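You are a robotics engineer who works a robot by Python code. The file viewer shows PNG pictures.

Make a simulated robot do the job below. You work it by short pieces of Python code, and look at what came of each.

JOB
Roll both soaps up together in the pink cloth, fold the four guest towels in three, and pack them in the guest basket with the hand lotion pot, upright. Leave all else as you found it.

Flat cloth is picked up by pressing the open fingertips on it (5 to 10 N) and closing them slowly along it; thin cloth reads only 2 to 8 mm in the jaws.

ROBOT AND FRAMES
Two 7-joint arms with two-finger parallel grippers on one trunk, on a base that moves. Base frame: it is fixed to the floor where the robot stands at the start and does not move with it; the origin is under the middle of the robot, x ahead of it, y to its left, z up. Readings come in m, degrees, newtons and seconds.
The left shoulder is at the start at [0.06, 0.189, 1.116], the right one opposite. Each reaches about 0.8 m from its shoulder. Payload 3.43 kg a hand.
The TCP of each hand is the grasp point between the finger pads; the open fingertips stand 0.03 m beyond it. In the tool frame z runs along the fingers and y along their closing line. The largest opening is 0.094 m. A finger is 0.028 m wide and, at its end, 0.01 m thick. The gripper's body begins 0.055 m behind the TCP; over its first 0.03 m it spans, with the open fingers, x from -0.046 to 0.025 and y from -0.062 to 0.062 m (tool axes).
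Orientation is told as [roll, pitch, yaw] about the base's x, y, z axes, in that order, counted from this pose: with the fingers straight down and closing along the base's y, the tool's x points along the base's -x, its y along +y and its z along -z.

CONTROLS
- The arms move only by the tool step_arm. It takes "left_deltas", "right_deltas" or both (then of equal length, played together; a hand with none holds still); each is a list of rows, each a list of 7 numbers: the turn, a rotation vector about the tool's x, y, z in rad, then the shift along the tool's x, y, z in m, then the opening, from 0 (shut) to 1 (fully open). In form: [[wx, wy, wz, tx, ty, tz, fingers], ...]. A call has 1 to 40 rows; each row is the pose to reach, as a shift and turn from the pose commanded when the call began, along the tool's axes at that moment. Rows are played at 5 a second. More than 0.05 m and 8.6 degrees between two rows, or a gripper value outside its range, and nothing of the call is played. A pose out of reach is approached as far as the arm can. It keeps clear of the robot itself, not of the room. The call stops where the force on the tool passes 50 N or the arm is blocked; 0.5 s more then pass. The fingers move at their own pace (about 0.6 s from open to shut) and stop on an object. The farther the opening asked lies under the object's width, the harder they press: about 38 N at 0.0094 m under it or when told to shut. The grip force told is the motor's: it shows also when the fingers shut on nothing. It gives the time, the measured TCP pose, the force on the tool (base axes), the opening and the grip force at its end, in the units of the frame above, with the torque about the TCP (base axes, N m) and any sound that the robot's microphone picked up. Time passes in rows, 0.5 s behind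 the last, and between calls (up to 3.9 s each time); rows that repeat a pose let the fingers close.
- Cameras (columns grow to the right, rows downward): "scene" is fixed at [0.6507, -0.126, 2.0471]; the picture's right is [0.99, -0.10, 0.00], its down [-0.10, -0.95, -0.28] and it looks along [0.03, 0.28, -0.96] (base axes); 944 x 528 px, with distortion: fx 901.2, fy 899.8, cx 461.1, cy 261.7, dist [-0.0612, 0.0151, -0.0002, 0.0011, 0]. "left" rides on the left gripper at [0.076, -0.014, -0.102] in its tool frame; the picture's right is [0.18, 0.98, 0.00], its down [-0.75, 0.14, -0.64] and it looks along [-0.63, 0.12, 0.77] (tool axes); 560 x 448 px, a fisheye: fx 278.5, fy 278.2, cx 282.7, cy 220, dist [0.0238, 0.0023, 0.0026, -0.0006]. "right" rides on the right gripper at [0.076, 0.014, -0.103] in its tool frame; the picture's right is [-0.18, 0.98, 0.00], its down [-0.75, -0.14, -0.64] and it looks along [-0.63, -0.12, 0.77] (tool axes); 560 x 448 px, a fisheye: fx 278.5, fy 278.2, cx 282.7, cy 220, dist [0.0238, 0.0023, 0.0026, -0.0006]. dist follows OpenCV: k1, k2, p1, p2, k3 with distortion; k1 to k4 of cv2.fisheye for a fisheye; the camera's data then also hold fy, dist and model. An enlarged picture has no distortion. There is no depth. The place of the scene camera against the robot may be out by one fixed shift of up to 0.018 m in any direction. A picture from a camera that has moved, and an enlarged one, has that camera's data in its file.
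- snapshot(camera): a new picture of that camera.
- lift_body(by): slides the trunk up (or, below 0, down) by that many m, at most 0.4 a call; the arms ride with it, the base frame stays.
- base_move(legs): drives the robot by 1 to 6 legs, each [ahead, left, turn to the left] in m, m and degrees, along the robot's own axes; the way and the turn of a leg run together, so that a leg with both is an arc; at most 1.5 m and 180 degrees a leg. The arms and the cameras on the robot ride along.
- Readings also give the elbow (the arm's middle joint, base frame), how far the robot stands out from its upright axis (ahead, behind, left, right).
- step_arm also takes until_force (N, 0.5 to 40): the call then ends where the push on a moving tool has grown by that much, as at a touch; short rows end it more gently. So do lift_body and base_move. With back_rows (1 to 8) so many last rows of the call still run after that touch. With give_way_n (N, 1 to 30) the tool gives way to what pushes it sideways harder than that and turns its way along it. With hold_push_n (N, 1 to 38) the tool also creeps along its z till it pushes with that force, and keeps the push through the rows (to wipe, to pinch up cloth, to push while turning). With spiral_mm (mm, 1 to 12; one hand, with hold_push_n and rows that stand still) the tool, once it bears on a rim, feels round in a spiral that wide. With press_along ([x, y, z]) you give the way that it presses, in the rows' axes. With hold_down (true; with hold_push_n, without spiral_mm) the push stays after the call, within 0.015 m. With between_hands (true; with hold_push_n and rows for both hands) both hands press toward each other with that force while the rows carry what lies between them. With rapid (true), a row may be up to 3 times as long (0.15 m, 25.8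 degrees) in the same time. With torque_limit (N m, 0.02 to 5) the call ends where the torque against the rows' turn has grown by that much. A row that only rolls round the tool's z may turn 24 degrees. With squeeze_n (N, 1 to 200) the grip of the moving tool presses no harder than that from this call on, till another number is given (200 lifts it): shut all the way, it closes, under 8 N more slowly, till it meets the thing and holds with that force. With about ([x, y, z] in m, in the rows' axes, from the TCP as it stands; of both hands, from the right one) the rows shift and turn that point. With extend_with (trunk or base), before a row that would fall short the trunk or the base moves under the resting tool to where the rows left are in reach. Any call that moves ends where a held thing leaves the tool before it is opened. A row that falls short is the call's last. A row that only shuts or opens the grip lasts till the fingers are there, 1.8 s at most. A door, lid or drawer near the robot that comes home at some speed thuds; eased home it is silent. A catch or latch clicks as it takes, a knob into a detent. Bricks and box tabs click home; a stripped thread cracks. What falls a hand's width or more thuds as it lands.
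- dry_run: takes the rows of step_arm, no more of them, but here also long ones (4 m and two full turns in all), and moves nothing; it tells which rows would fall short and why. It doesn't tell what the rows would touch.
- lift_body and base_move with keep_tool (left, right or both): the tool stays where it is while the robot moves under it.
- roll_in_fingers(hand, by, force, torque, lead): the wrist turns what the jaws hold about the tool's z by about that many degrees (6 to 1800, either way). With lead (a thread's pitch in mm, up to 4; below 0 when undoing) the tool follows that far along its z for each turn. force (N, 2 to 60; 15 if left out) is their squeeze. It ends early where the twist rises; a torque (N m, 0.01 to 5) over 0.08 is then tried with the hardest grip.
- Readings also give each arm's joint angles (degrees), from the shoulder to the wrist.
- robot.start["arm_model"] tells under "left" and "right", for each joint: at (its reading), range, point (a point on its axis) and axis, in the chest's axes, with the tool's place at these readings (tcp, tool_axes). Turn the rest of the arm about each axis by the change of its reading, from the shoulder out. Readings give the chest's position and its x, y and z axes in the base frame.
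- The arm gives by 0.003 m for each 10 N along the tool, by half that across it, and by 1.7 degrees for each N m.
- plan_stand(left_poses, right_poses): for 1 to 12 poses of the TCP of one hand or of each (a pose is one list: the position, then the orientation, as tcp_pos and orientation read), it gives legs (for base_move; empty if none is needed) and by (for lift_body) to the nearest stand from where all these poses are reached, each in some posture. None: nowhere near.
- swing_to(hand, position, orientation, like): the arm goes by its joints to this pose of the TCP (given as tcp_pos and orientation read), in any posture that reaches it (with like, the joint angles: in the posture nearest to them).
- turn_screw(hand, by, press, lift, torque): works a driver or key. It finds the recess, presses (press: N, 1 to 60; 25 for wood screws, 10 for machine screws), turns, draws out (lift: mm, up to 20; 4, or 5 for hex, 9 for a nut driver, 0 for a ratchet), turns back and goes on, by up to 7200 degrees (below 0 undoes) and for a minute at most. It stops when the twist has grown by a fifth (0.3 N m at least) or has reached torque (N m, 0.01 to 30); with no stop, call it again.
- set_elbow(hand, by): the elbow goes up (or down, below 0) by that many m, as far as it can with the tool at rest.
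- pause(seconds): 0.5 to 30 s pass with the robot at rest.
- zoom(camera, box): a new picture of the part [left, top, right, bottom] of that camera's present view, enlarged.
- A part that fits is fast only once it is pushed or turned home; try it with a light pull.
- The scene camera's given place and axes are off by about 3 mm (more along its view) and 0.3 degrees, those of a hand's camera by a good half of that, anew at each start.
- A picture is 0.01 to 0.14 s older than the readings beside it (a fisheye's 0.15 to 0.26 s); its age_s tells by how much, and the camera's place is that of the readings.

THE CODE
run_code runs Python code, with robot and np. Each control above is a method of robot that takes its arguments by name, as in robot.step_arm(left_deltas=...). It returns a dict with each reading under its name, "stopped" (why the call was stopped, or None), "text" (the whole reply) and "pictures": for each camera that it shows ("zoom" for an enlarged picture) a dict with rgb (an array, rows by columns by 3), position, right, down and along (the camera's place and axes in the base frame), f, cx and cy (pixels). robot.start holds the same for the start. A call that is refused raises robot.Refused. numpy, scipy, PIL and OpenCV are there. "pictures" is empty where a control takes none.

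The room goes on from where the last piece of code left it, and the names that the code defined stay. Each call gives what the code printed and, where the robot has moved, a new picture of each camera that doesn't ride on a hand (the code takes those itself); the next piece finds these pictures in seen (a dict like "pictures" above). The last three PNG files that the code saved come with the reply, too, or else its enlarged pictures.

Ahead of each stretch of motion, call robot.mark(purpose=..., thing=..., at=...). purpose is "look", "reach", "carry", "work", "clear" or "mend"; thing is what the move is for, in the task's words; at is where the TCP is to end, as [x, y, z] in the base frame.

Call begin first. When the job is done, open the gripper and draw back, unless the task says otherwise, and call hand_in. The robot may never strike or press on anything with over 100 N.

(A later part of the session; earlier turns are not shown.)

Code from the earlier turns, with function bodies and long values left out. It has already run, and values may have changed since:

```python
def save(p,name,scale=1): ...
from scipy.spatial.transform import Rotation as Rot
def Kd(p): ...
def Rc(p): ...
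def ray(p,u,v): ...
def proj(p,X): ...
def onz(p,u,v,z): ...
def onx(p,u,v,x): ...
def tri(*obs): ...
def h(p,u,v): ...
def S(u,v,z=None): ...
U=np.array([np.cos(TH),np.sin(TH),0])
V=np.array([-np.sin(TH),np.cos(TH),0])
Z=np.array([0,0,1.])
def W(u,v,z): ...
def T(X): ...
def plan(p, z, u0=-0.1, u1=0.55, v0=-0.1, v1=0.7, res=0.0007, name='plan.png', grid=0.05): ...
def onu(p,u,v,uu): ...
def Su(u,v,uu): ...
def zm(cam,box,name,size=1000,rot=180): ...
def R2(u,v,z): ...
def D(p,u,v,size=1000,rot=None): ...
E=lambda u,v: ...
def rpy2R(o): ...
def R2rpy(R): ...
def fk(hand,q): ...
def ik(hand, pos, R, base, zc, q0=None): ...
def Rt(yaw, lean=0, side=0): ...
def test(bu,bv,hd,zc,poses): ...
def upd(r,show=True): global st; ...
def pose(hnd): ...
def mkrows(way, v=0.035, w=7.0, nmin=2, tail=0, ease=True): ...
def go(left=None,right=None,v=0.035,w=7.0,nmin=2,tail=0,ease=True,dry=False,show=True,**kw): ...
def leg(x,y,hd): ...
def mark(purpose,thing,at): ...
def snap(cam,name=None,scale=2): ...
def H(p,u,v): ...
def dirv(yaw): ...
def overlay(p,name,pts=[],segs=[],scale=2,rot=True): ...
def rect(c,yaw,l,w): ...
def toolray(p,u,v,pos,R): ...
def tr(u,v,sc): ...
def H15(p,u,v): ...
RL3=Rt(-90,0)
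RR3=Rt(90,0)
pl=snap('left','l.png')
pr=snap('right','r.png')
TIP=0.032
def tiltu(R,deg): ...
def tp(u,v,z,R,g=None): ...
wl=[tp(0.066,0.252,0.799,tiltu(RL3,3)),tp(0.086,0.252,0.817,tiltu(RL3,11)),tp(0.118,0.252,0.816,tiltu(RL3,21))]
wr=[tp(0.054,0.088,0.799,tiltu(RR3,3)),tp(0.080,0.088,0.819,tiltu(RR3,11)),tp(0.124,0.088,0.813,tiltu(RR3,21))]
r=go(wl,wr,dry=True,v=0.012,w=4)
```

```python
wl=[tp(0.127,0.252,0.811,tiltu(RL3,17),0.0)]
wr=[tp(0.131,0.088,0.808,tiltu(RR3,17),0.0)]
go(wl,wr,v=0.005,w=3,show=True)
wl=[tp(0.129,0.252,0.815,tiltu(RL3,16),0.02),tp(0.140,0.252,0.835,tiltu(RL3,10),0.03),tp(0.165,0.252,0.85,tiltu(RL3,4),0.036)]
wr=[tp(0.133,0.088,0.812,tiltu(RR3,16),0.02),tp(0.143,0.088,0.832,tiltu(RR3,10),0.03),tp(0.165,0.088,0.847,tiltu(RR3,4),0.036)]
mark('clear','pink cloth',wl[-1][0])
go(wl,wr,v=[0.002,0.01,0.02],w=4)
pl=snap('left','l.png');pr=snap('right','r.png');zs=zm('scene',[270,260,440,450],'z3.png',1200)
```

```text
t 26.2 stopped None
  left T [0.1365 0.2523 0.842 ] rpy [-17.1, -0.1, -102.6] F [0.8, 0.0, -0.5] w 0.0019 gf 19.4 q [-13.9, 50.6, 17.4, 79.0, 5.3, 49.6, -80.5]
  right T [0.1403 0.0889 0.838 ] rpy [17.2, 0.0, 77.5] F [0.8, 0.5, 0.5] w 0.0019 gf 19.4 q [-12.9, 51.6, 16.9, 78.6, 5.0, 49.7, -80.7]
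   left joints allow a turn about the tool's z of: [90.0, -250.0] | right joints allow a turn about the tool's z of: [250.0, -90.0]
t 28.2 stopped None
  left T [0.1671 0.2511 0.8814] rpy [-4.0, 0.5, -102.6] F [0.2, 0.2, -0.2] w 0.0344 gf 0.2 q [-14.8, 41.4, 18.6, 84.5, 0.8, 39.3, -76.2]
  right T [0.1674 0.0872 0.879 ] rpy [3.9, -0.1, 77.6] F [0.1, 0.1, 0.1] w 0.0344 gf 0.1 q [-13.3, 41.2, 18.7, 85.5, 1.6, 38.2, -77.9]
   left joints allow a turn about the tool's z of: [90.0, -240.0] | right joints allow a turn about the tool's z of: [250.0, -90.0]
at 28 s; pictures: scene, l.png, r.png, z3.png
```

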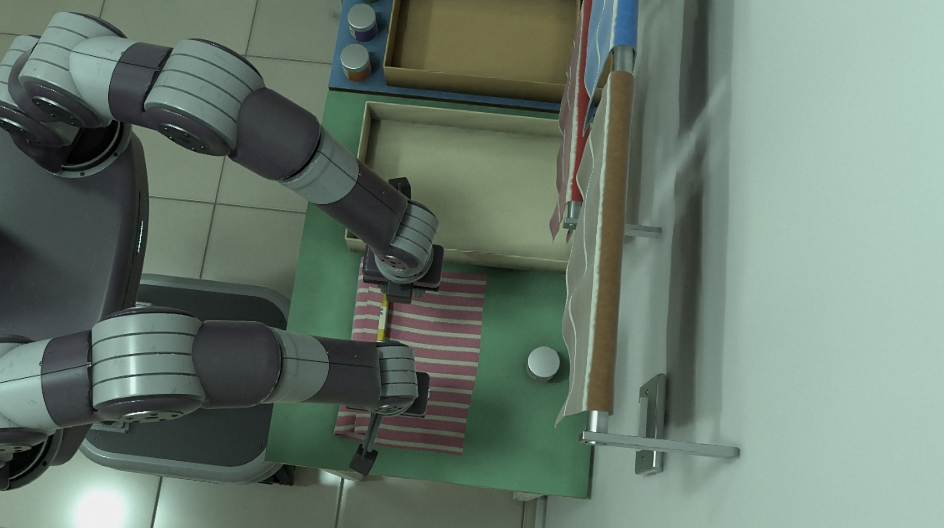

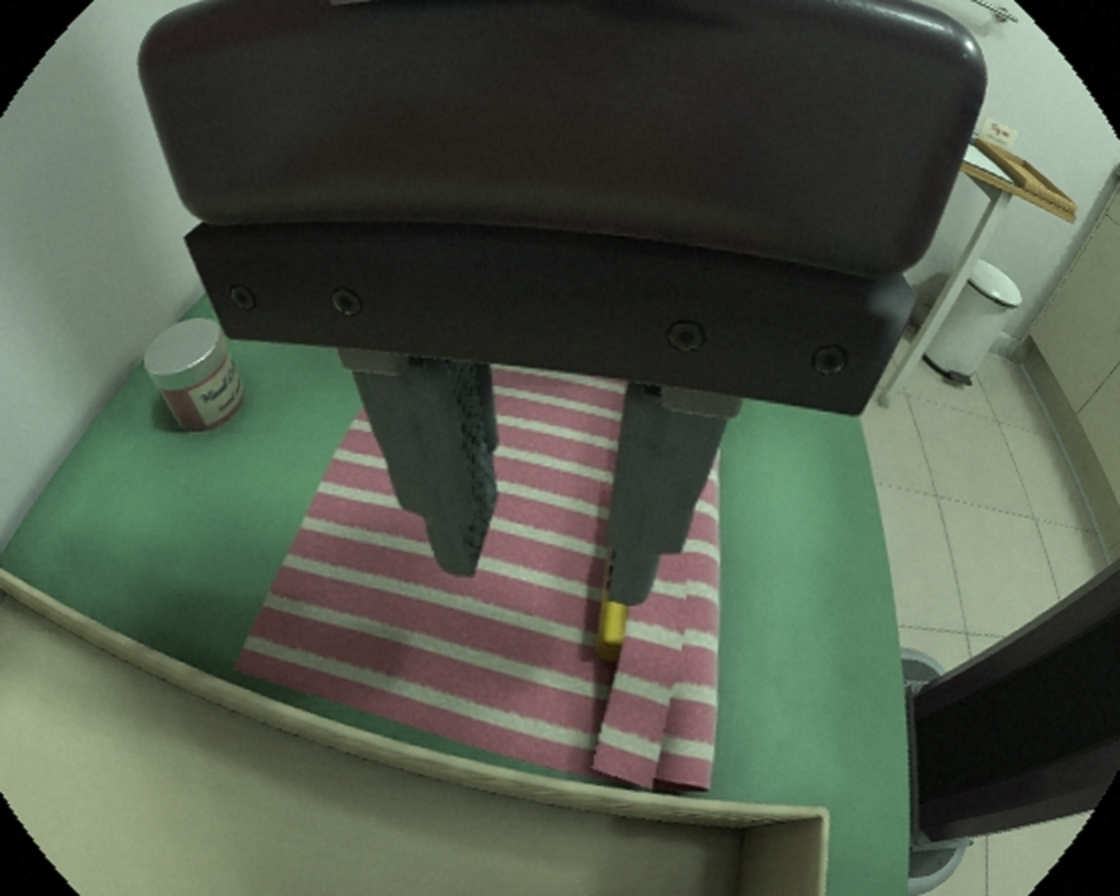

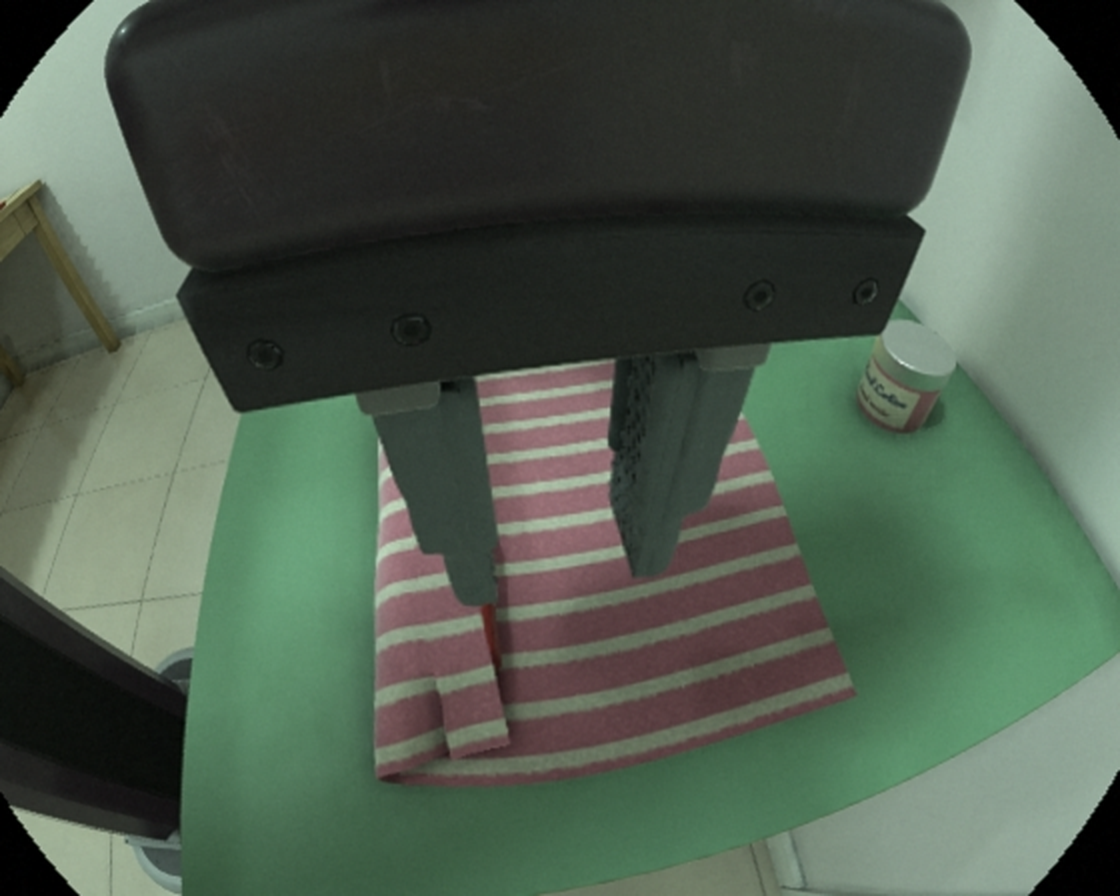

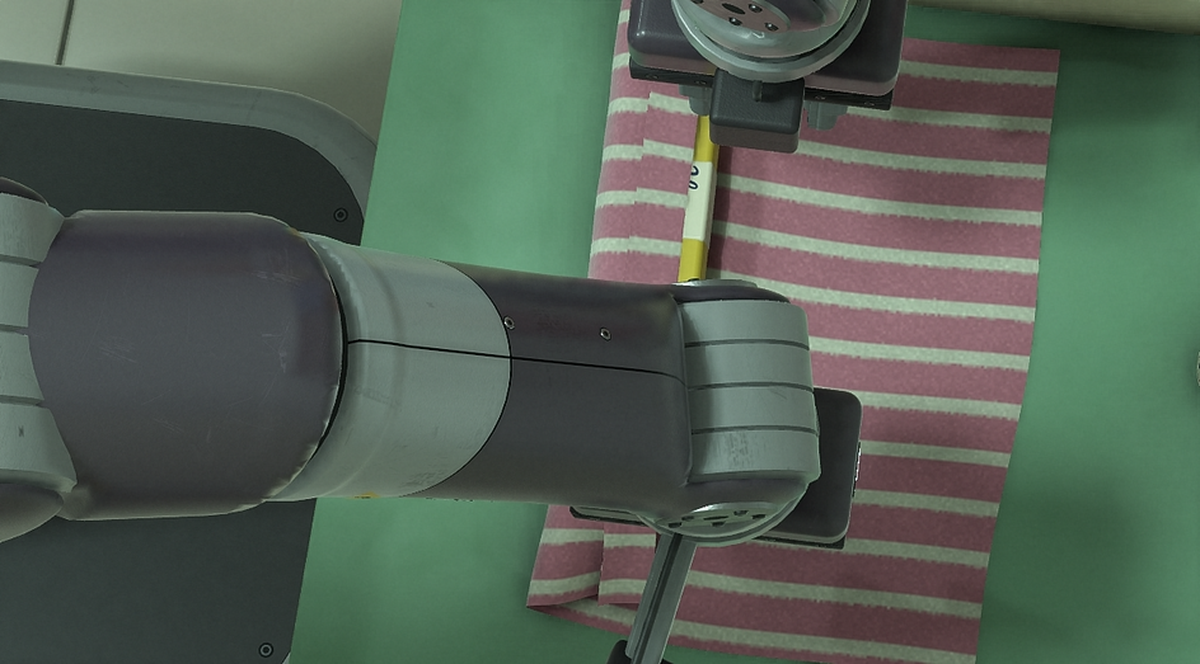

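```python
print(T(onz(*H(pl,686,600),0.804)),T(onz(*H(pl,627,620),0.804)),T(onz(*H(pr,420,640),0.801)),T(onz(*H(pr,483,620),0.801)))
wl=[(W(0.140,0.243,0.856),RL3,0.036),(W(0.134,0.24,0.8395),RL3,0.036)];wr=[(W(0.140,0.096,0.854),RR3,0.036),(W(0.133,0.098,0.8375),RR3,0.036)]
r=go(wl,wr,dry=True,v=[0.02,0.008])
if 'every row is in reach' in r['text']:
    mark('work','pink cloth',wl[-1][0])
    go(wl,wr,v=[0.02,0.008],tail=2)
    zl=zm('left',[150,60,350,260],'z1.png',800);zr=zm('right',[210,60,410,260],'z2.png',800)
```

```text
[0.1151 0.236  0.804 ] [0.1357 0.2477 0.804 ] [0.1146 0.0875 0.801 ] [0.1379 0.0913 0.801 ]
6 rows; every row is in reach
t 29.9 stopped None
  left T [0.1338 0.2408 0.8396] rpy [-0.1, -0.5, -102.6] F [0.0, 0.3, 0.2] w 0.0344 gf 0.1 q [-17.4, 39.5, 25.0, 91.2, 1.2, 24.1, -74.0]
  right T [0.1331 0.0979 0.8378] rpy [0.2, 0.2, 77.1] F [0.1, -0.3, -0.1] w 0.0344 gf 0.1 q [-16.5, 39.5, 25.0, 92.0, -0.5, 23.6, -72.4]
   left joints allow a turn about the tool's z of: [100.0, -240.0] | right joints allow a turn about the tool's z of: [240.0, -100.0]
at 30 s; pictures: scene, z1.png, z2.png
```

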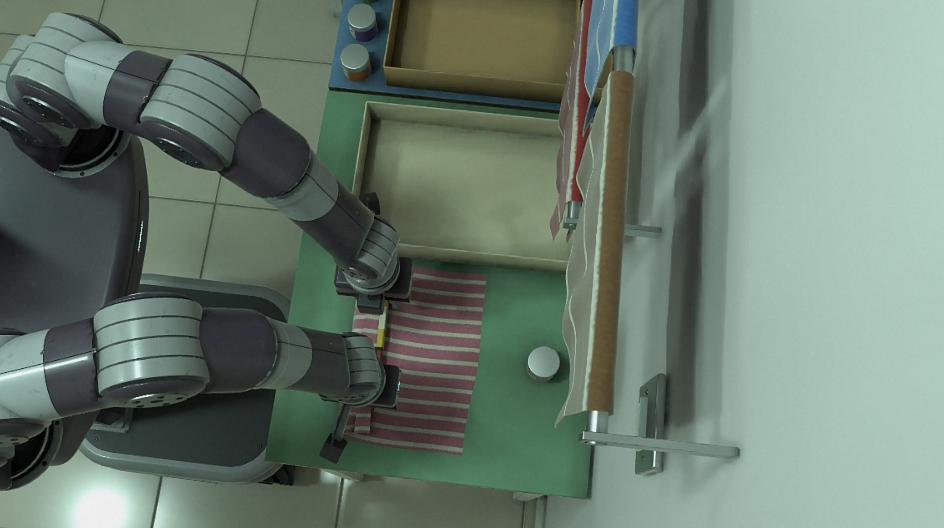

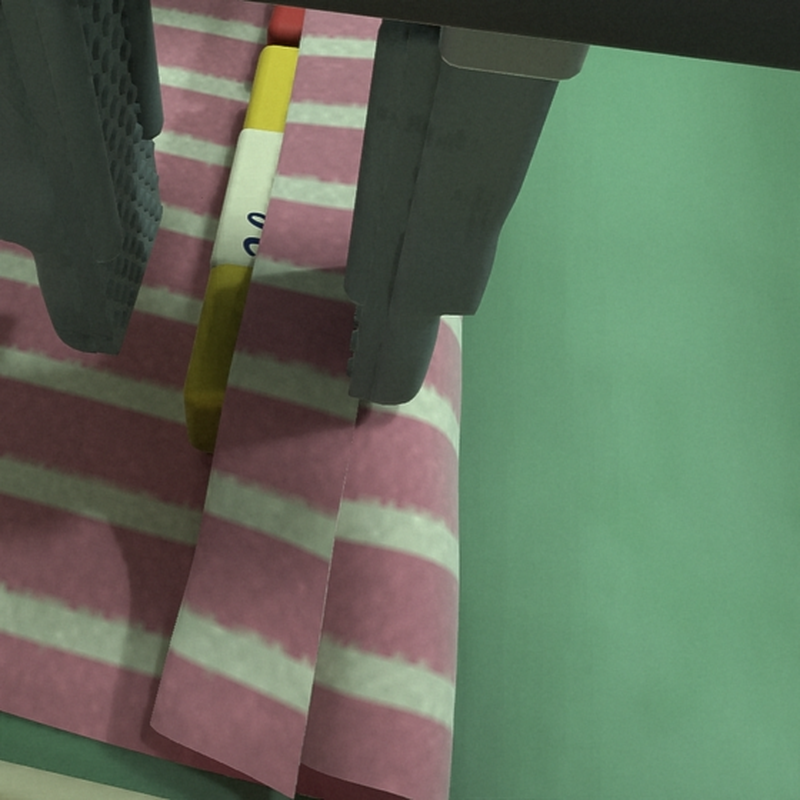

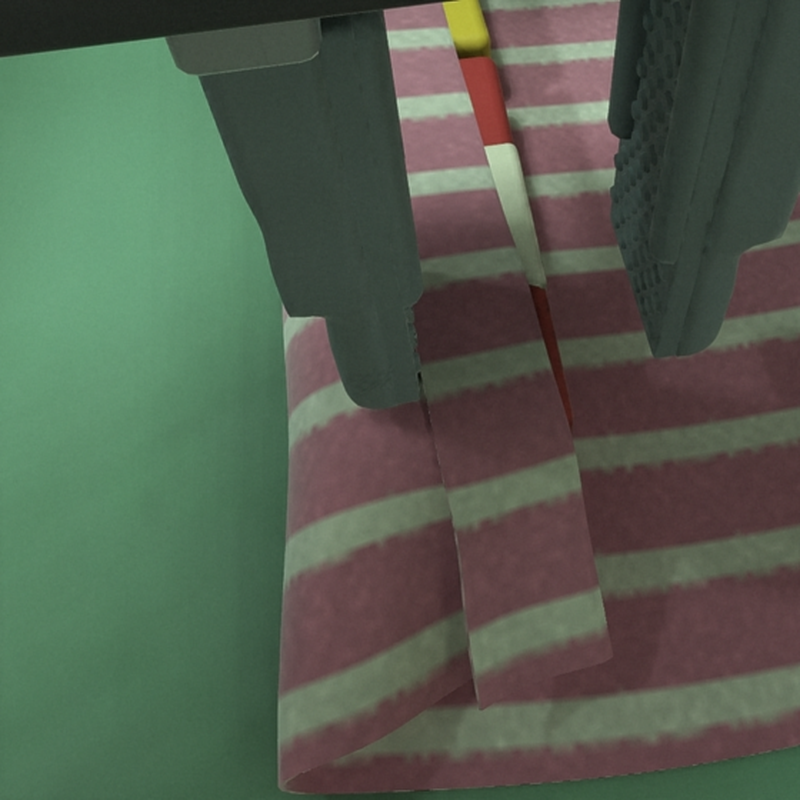

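```python
def rel(hnd,steps,R=None):
    p=pose(hnd)[0];return [(p+a*U+b*V+c*Z,R,g) for a,b,c,g in steps]
steps=[(0.005,0,-0.002,None),(0.011,0,0.002,None),(0.02,0,0.008,None),(0.036,0,0.009,None)]
mark('work','pink cloth',rel('left',steps)[-1][0])
go(rel('left',steps),rel('right',steps),v=[0.004,0.004,0.006,0.01])
zl=zm('left',[110,60,330,280],'z1.png',800);zr=zm('right',[230,60,450,280],'z2.png',800)
```

```text
t 32.1 stopped None
  left T [0.1701 0.2408 0.8488] rpy [-0.1, -0.5, -102.6] F [-0.2, 0.2, -0.1] w 0.0344 gf 0.0 q [-16.1, 43.7, 21.3, 84.2, 0.9, 30.8, -75.0]
  right T [0.1689 0.0985 0.8465] rpy [0.2, 0.2, 77.1] F [0.1, -0.1, 0.1] w 0.0344 gf 0.2 q [-15.2, 43.6, 21.3, 85.1, -0.4, 30.1, -73.8]
   left joints allow a turn about the tool's z of: [90.0, -240.0] | right joints allow a turn about the tool's z of: [240.0, -90.0]
at 32 s; pictures: scene, z1.png, z2.png
```

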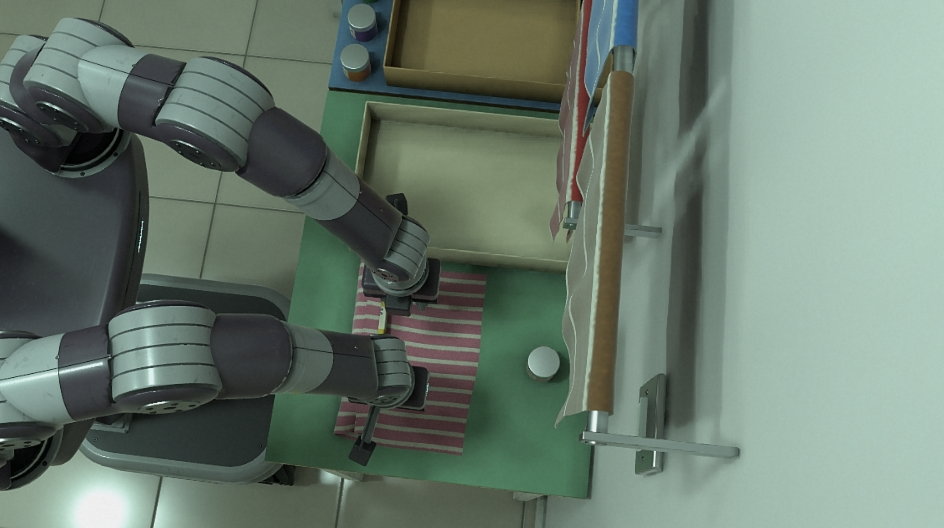

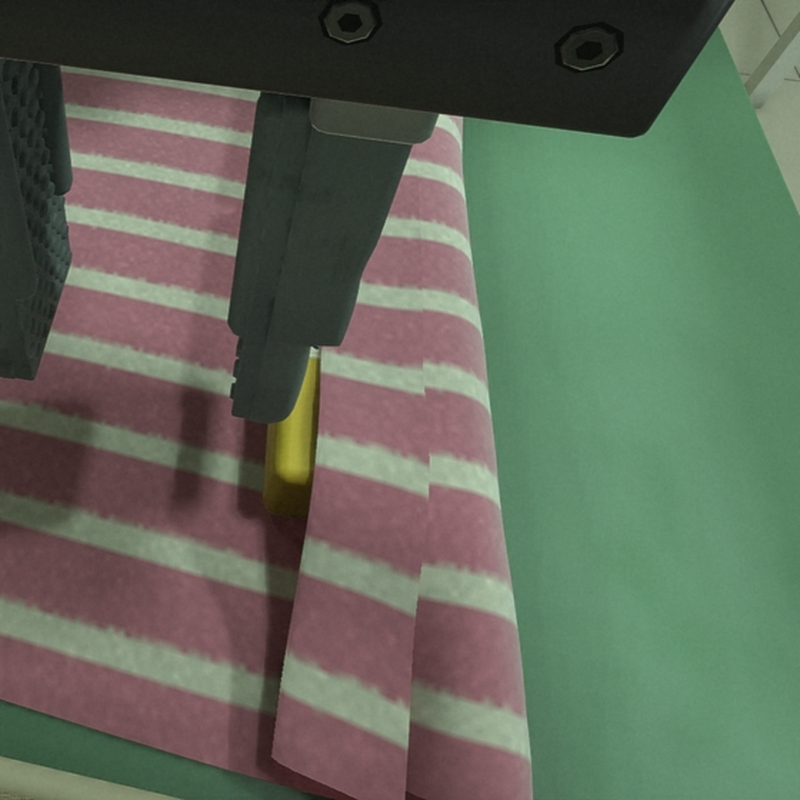

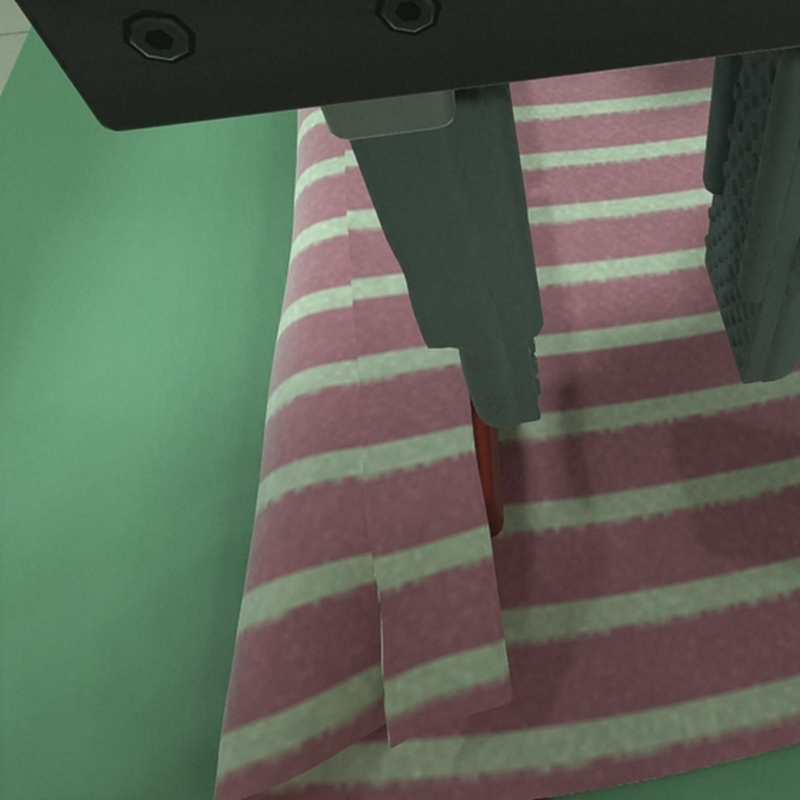

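```python
pl=snap('left');pr=snap('right');ps=snap('scene')
plan(ps,0.773,u0=0.0,u1=0.42,v0=-0.02,v1=0.36,res=0.0004,name='plan.png',grid=0.02)
overlay(pl,'l.png',[W(u,v,0.777) for u in (0.26,0.27,0.28,0.29) for v in (0.2,0.25,0.3)]);overlay(pr,'r.png',[W(u,v,0.774) for u in (0.25,0.26,0.27,0.28) for v in (0.035,0.085,0.135)])
```

```text
at 32 s; pictures: plan.png, l.png, r.png
```

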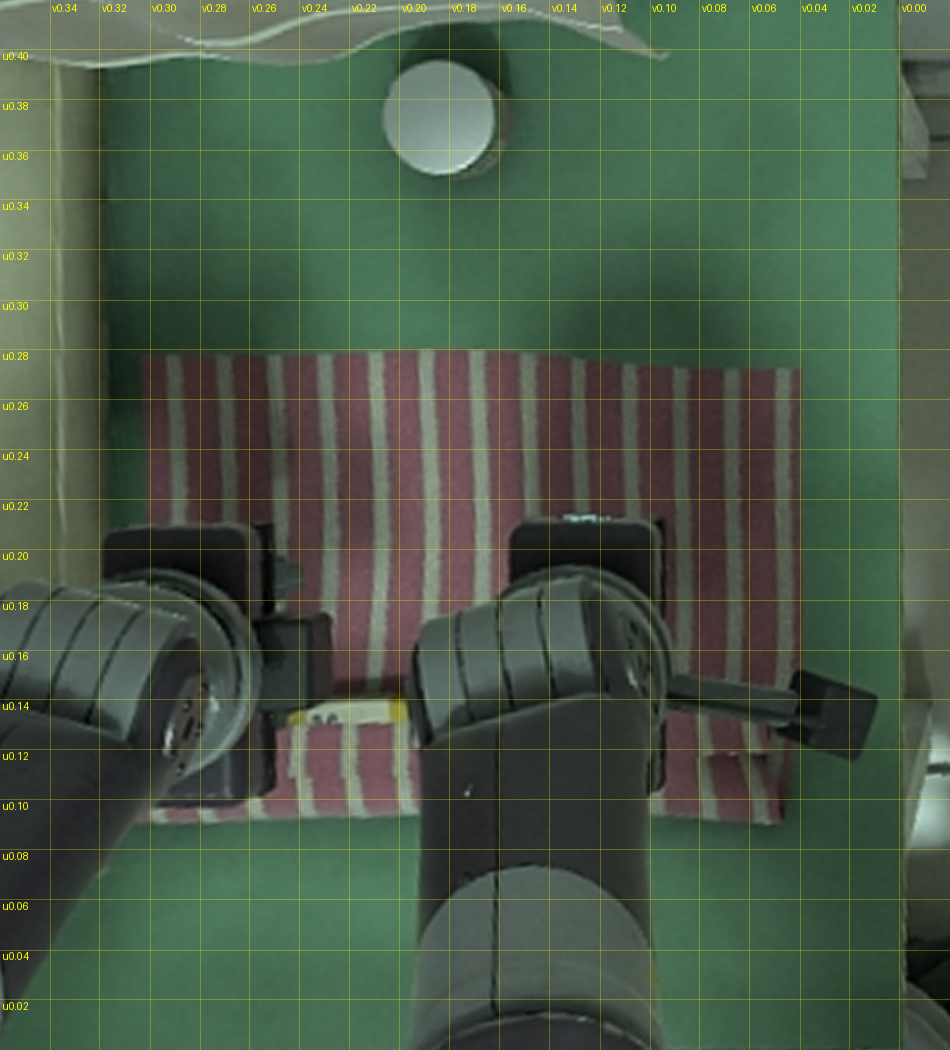

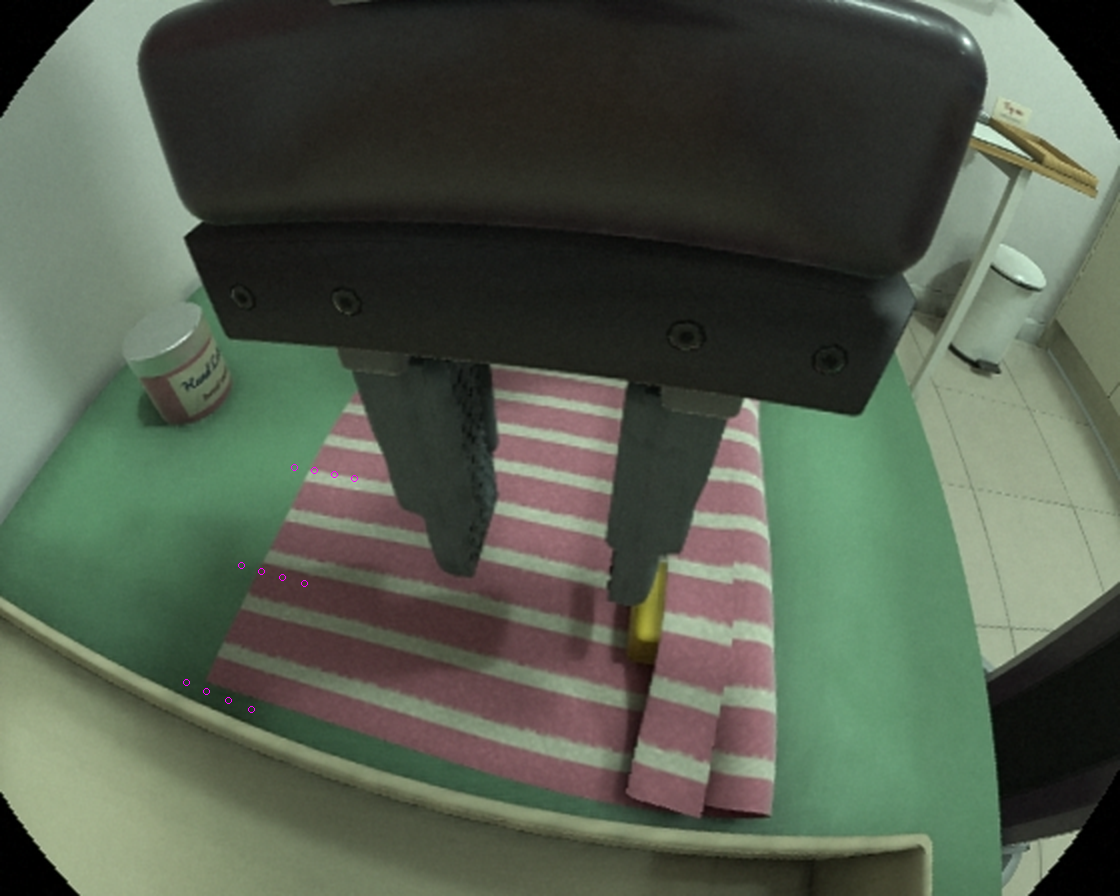

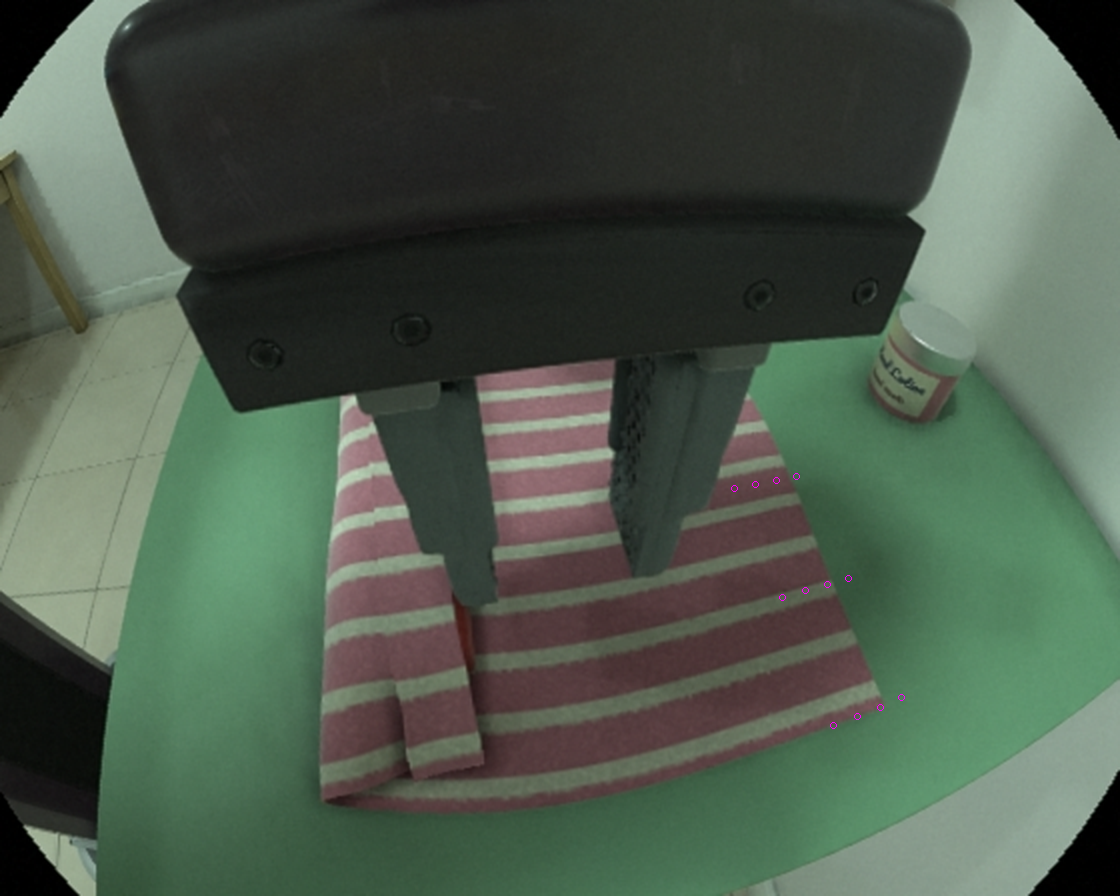

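```python
wl=[(W(0.235,0.247,0.84),RL3,0.035),(W(0.258,0.248,0.818),RL3,0.035),(W(0.258,0.248,0.8095),RL3,0.035)]
wr=[(W(0.228,0.09,0.838),RR3,0.035),(W(0.249,0.088,0.815),RR3,0.035),(W(0.249,0.088,0.806),RR3,0.035)]
mark('reach','pink cloth',wl[-1][0])
go(wl,wr,v=[0.03,0.02,0.005])
zl=zm('left',[180,60,380,260],'z1.png',700);zr=zm('right',[180,60,380,260],'z2.png',700)
```

```text
t 34.0 stopped None
  left T [0.258  0.2473 0.8115] rpy [0.3, 0.2, -102.5] F [0.0, 0.3, 2.2] w 0.0344 gf 0.2 q [-13.0, 65.2, 11.6, 59.0, -0.4, 43.8, -76.9]
  right T [0.2495 0.0876 0.808 ] rpy [-0.2, 0.1, 77.6] F [-0.3, -0.4, 5.2] w 0.0344 gf 0.4 q [-11.6, 63.0, 13.2, 62.7, -0.3, 40.8, -78.1]
   left joints allow a turn about the tool's z of: [90.0, -250.0] | right joints allow a turn about the tool's z of: [250.0, -90.0]
at 34 s; pictures: scene, z1.png, z2.png
```

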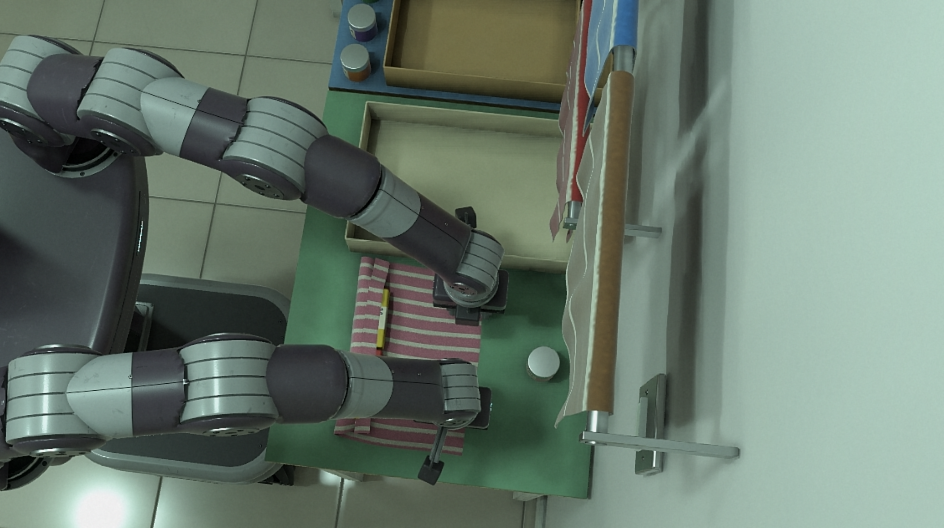

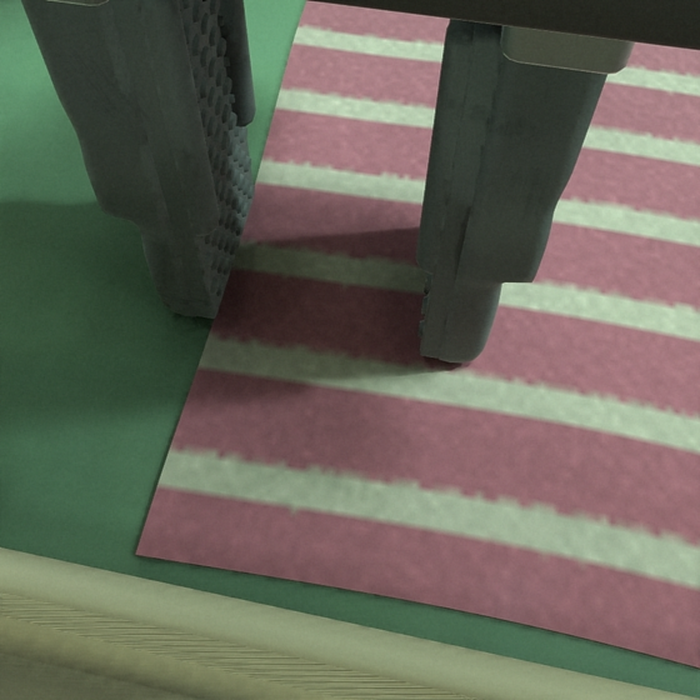

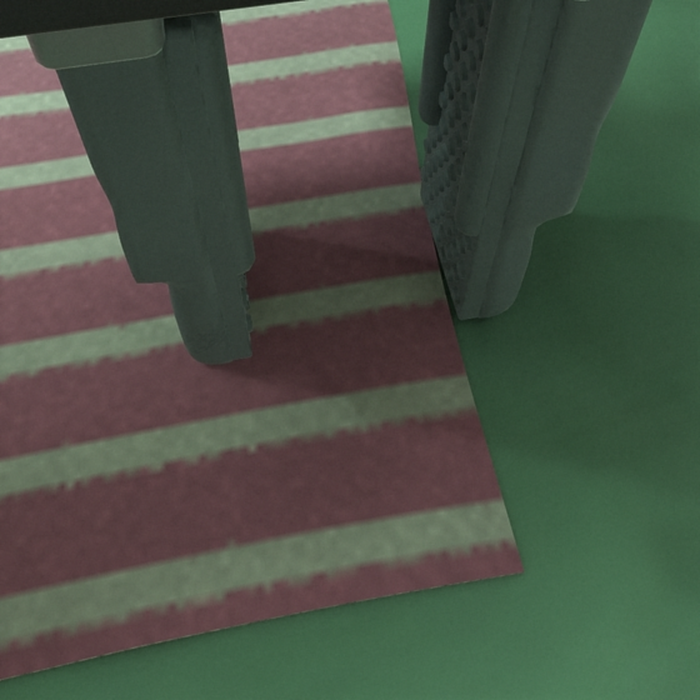

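```python
mark('work','pink cloth',pose('left')[0]-0.012*U)
go(rel('left',[(0,0,-0.002,0.034),(-0.012,0,-0.002,0.0)]),rel('right',[(0,0,-0.001,0.034),(-0.012,0,-0.001,0.0)]),v=[0.002,0.0016],ease=False,tail=2)
zl=zm('left',[180,60,380,260],'z1.png',800);zr=zm('right',[180,60,380,260],'z2.png',800)
```

```text
t 36.7 stopped None
  left T [0.2477 0.247  0.8116] rpy [0.4, 0.2, -102.5] F [0.3, -1.8, 6.2] w 0.0015 gf 20.0 q [-13.3, 62.7, 13.4, 62.1, -0.5, 41.4, -76.4]
  right T [0.2387 0.0883 0.808 ] rpy [-0.6, -0.3, 77.6] F [2.0, 1.4, 5.6] w 0.0022 gf 19.5 q [-11.8, 60.3, 15.1, 66.1, 0.2, 37.8, -78.3]
   left joints allow a turn about the tool's z of: [90.0, -250.0] | right joints allow a turn about the tool's z of: [250.0, -90.0]
at 37 s; pictures: scene, z1.png, z2.png
```

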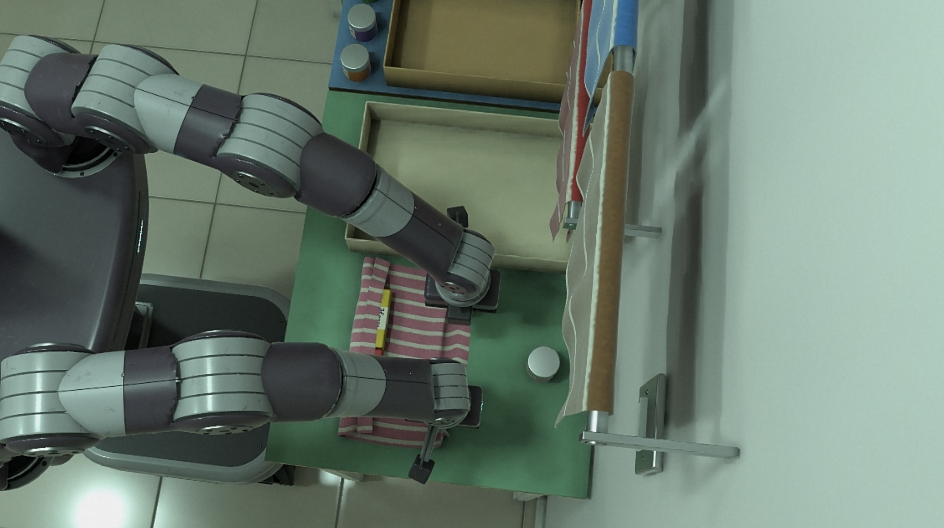

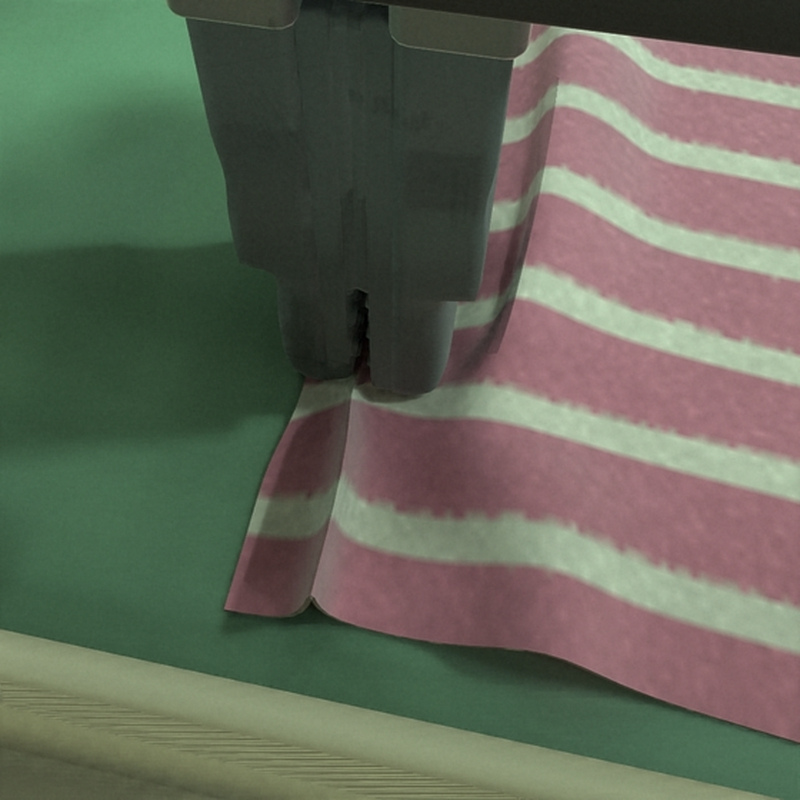

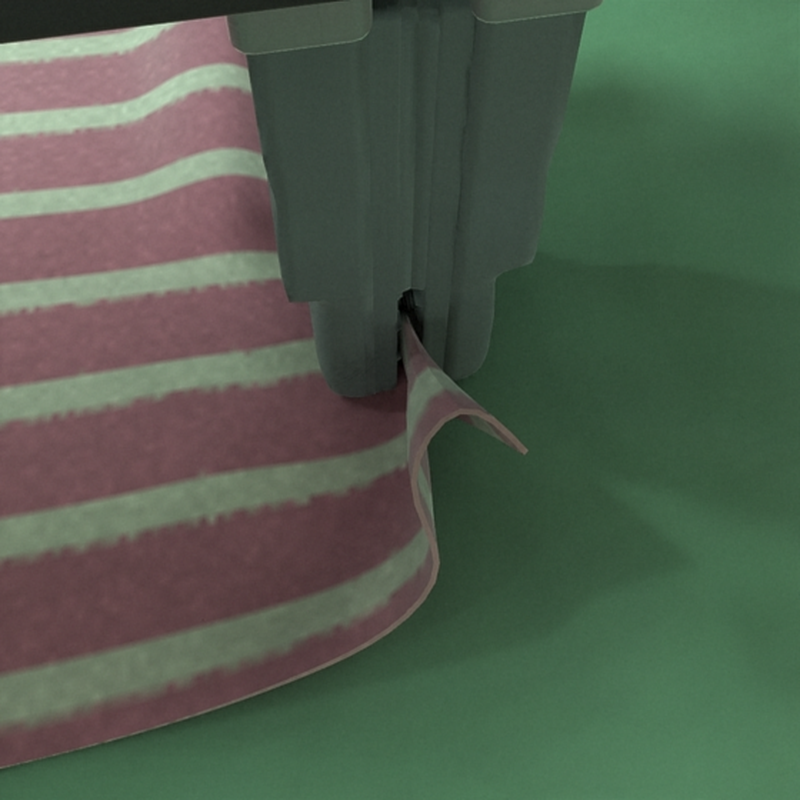

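```python
TIP=0.030
wl=[tp(0.238,0.247,0.808,tiltu(RL3,0)),tp(0.195,0.248,0.862,tiltu(RL3,-8)),tp(0.135,0.248,0.882,tiltu(RL3,-18)),tp(0.085,0.248,0.855,tiltu(RL3,-28))]
wr=[tp(0.229,0.088,0.803,tiltu(RR3,0)),tp(0.190,0.088,0.852,tiltu(RR3,-8)),tp(0.137,0.088,0.870,tiltu(RR3,-18)),tp(0.093,0.088,0.847,tiltu(RR3,-28))]
wl2=[tp(0.062,0.248,0.815,tiltu(RL3,-38)),tp(0.062,0.248,0.795,tiltu(RL3,-42))];wr2=[tp(0.075,0.088,0.812,tiltu(RR3,-38)),tp(0.075,0.088,0.792,tiltu(RR3,-42))]
r=go(wl+wl2,wr+wr2,dry=True,v=0.018,w=4)
```

```text
19 rows; every row is in reach
at 37 s; pictures: scene
```

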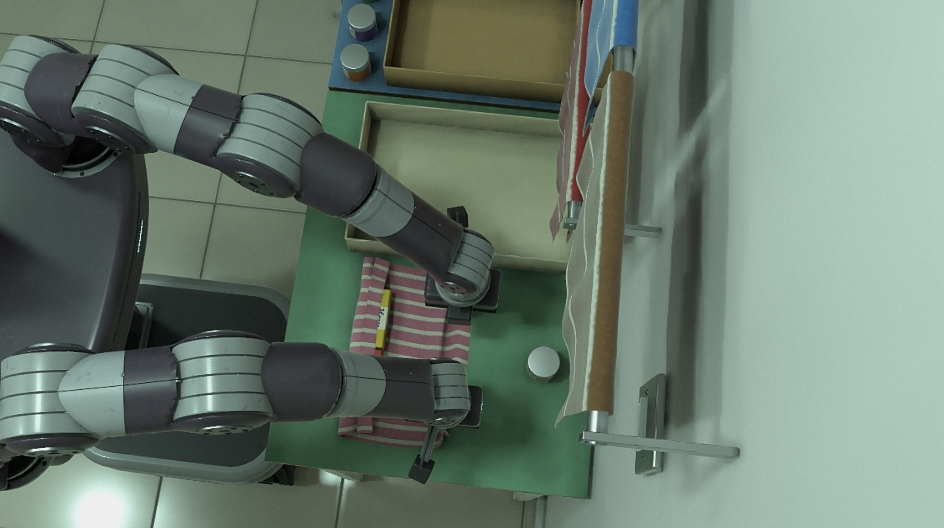

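```python
wl=[tp(0.238,0.247,0.808,RL3),tp(0.195,0.248,0.862,RL3),tp(0.135,0.248,0.882,RL3),tp(0.085,0.248,0.858,RL3),tp(0.064,0.248,0.822,RL3)]
wr=[tp(0.229,0.088,0.803,RR3),tp(0.190,0.088,0.852,RR3),tp(0.137,0.088,0.870,RR3),tp(0.093,0.088,0.849,RR3),tp(0.075,0.088,0.818,RR3)]
mark('work','pink cloth',wl[-1][0])
go(wl,wr,v=0.018,w=4)
pl=snap('left','l.png',1.6);pr=snap('right','r.png',1.6);zs=zm('scene',[270,240,440,450],'z3.png',1200)
```

```text
t 40.4 stopped None
  left T [0.062  0.2486 0.8502] rpy [-0.3, -0.2, -102.5] F [-0.4, -2.9, 0.1] w 0.0015 gf 20.1 q [-19.9, 27.7, 32.5, 104.7, 0.9, 15.2, -71.2]
  right T [0.0737 0.0889 0.8467] rpy [0.3, -0.1, 77.3] F [0.5, 2.8, -0.1] w 0.0022 gf 18.8 q [-17.7, 29.5, 31.4, 103.5, 0.6, 15.8, -72.4]
   left joints allow a turn about the tool's z of: [100.0, -240.0] | right joints allow a turn about the tool's z of: [240.0, -100.0]
at 40 s; pictures: scene, l.png, r.png, z3.png
```

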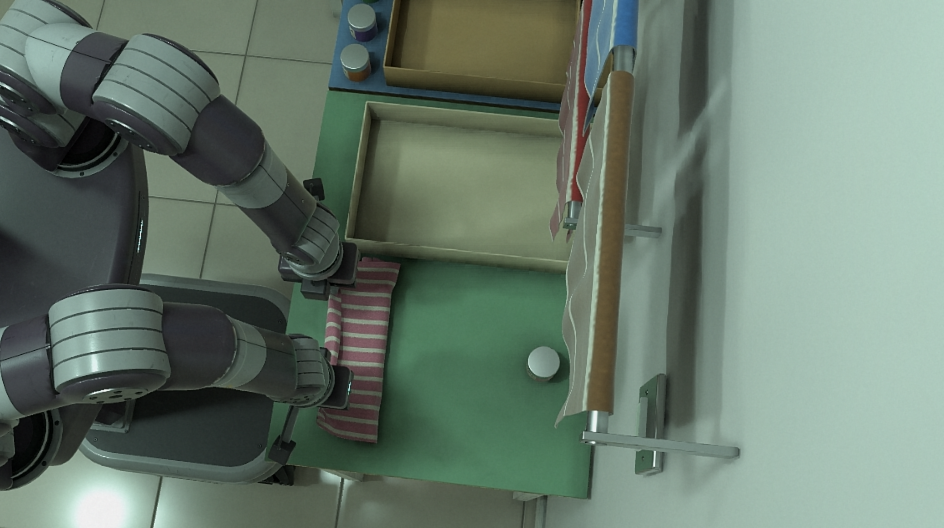

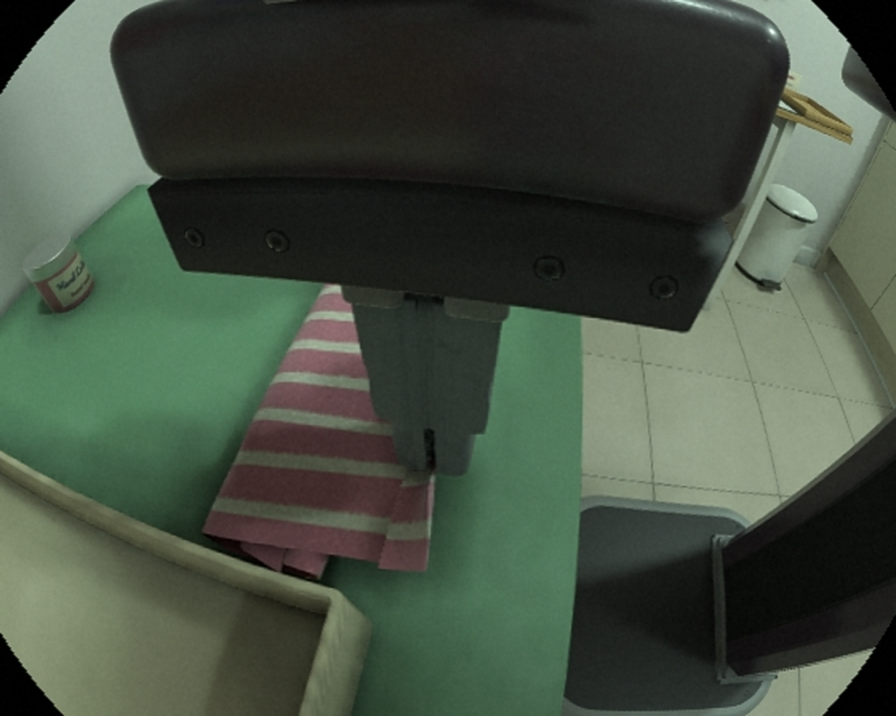

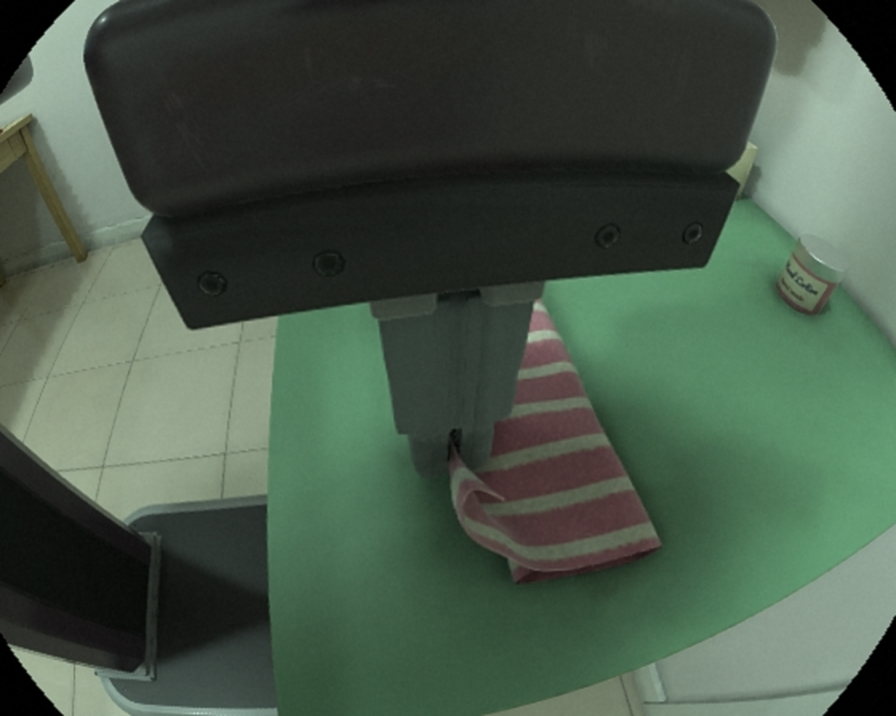

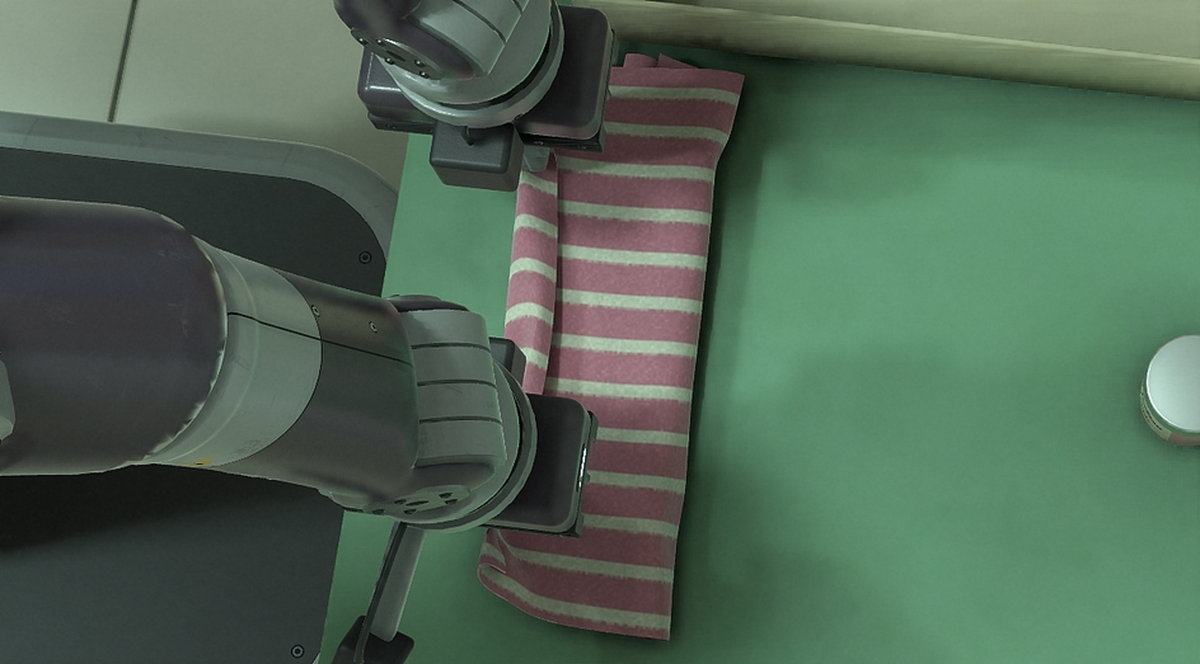

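```python
wl=[tp(0.061,0.246,0.803,RL3,0.0)];wr=[tp(0.072,0.090,0.800,RR3,0.0)]
go(wl,wr,v=0.01,show=False)
wl=[tp(0.054,0.246,0.803,RL3,0.018),tp(0.050,0.246,0.83,RL3,0.03),tp(0.085,0.240,0.855,Rt(-90,8),0.06)]
wr=[tp(0.065,0.090,0.800,RR3,0.018),tp(0.061,0.090,0.83,RR3,0.03),tp(0.088,0.096,0.852,Rt(90,8),0.06)]
mark('clear','pink cloth',wl[-1][0])
go(wl,wr,v=[0.003,0.014,0.02],w=4)
pl=snap('left','l.png',1.6);pr=snap('right','r.png',1.6);zs=zm('scene',[270,240,440,450],'z3.png',1200)
```

```text
t 43.8 stopped None
  left T [0.0849 0.2441 0.8847] rpy [0.1, -7.6, -102.7] F [-0.7, -0.2, -0.2] w 0.0595 gf 0.1 q [-15.3, 23.1, 32.4, 102.3, 20.5, 21.3, -94.1]
  right T [0.0889 0.0923 0.8821] rpy [-0.4, -8.0, 77.8] F [0.5, -0.3, -0.2] w 0.0601 gf 0.1 q [-13.2, 23.4, 32.5, 102.6, 22.3, 20.7, -97.8]
   left joints allow a turn about the tool's z of: [80.0, -270.0] | right joints allow a turn about the tool's z of: [270.0, -80.0]
at 44 s; pictures: scene, l.png, r.png, z3.png
```

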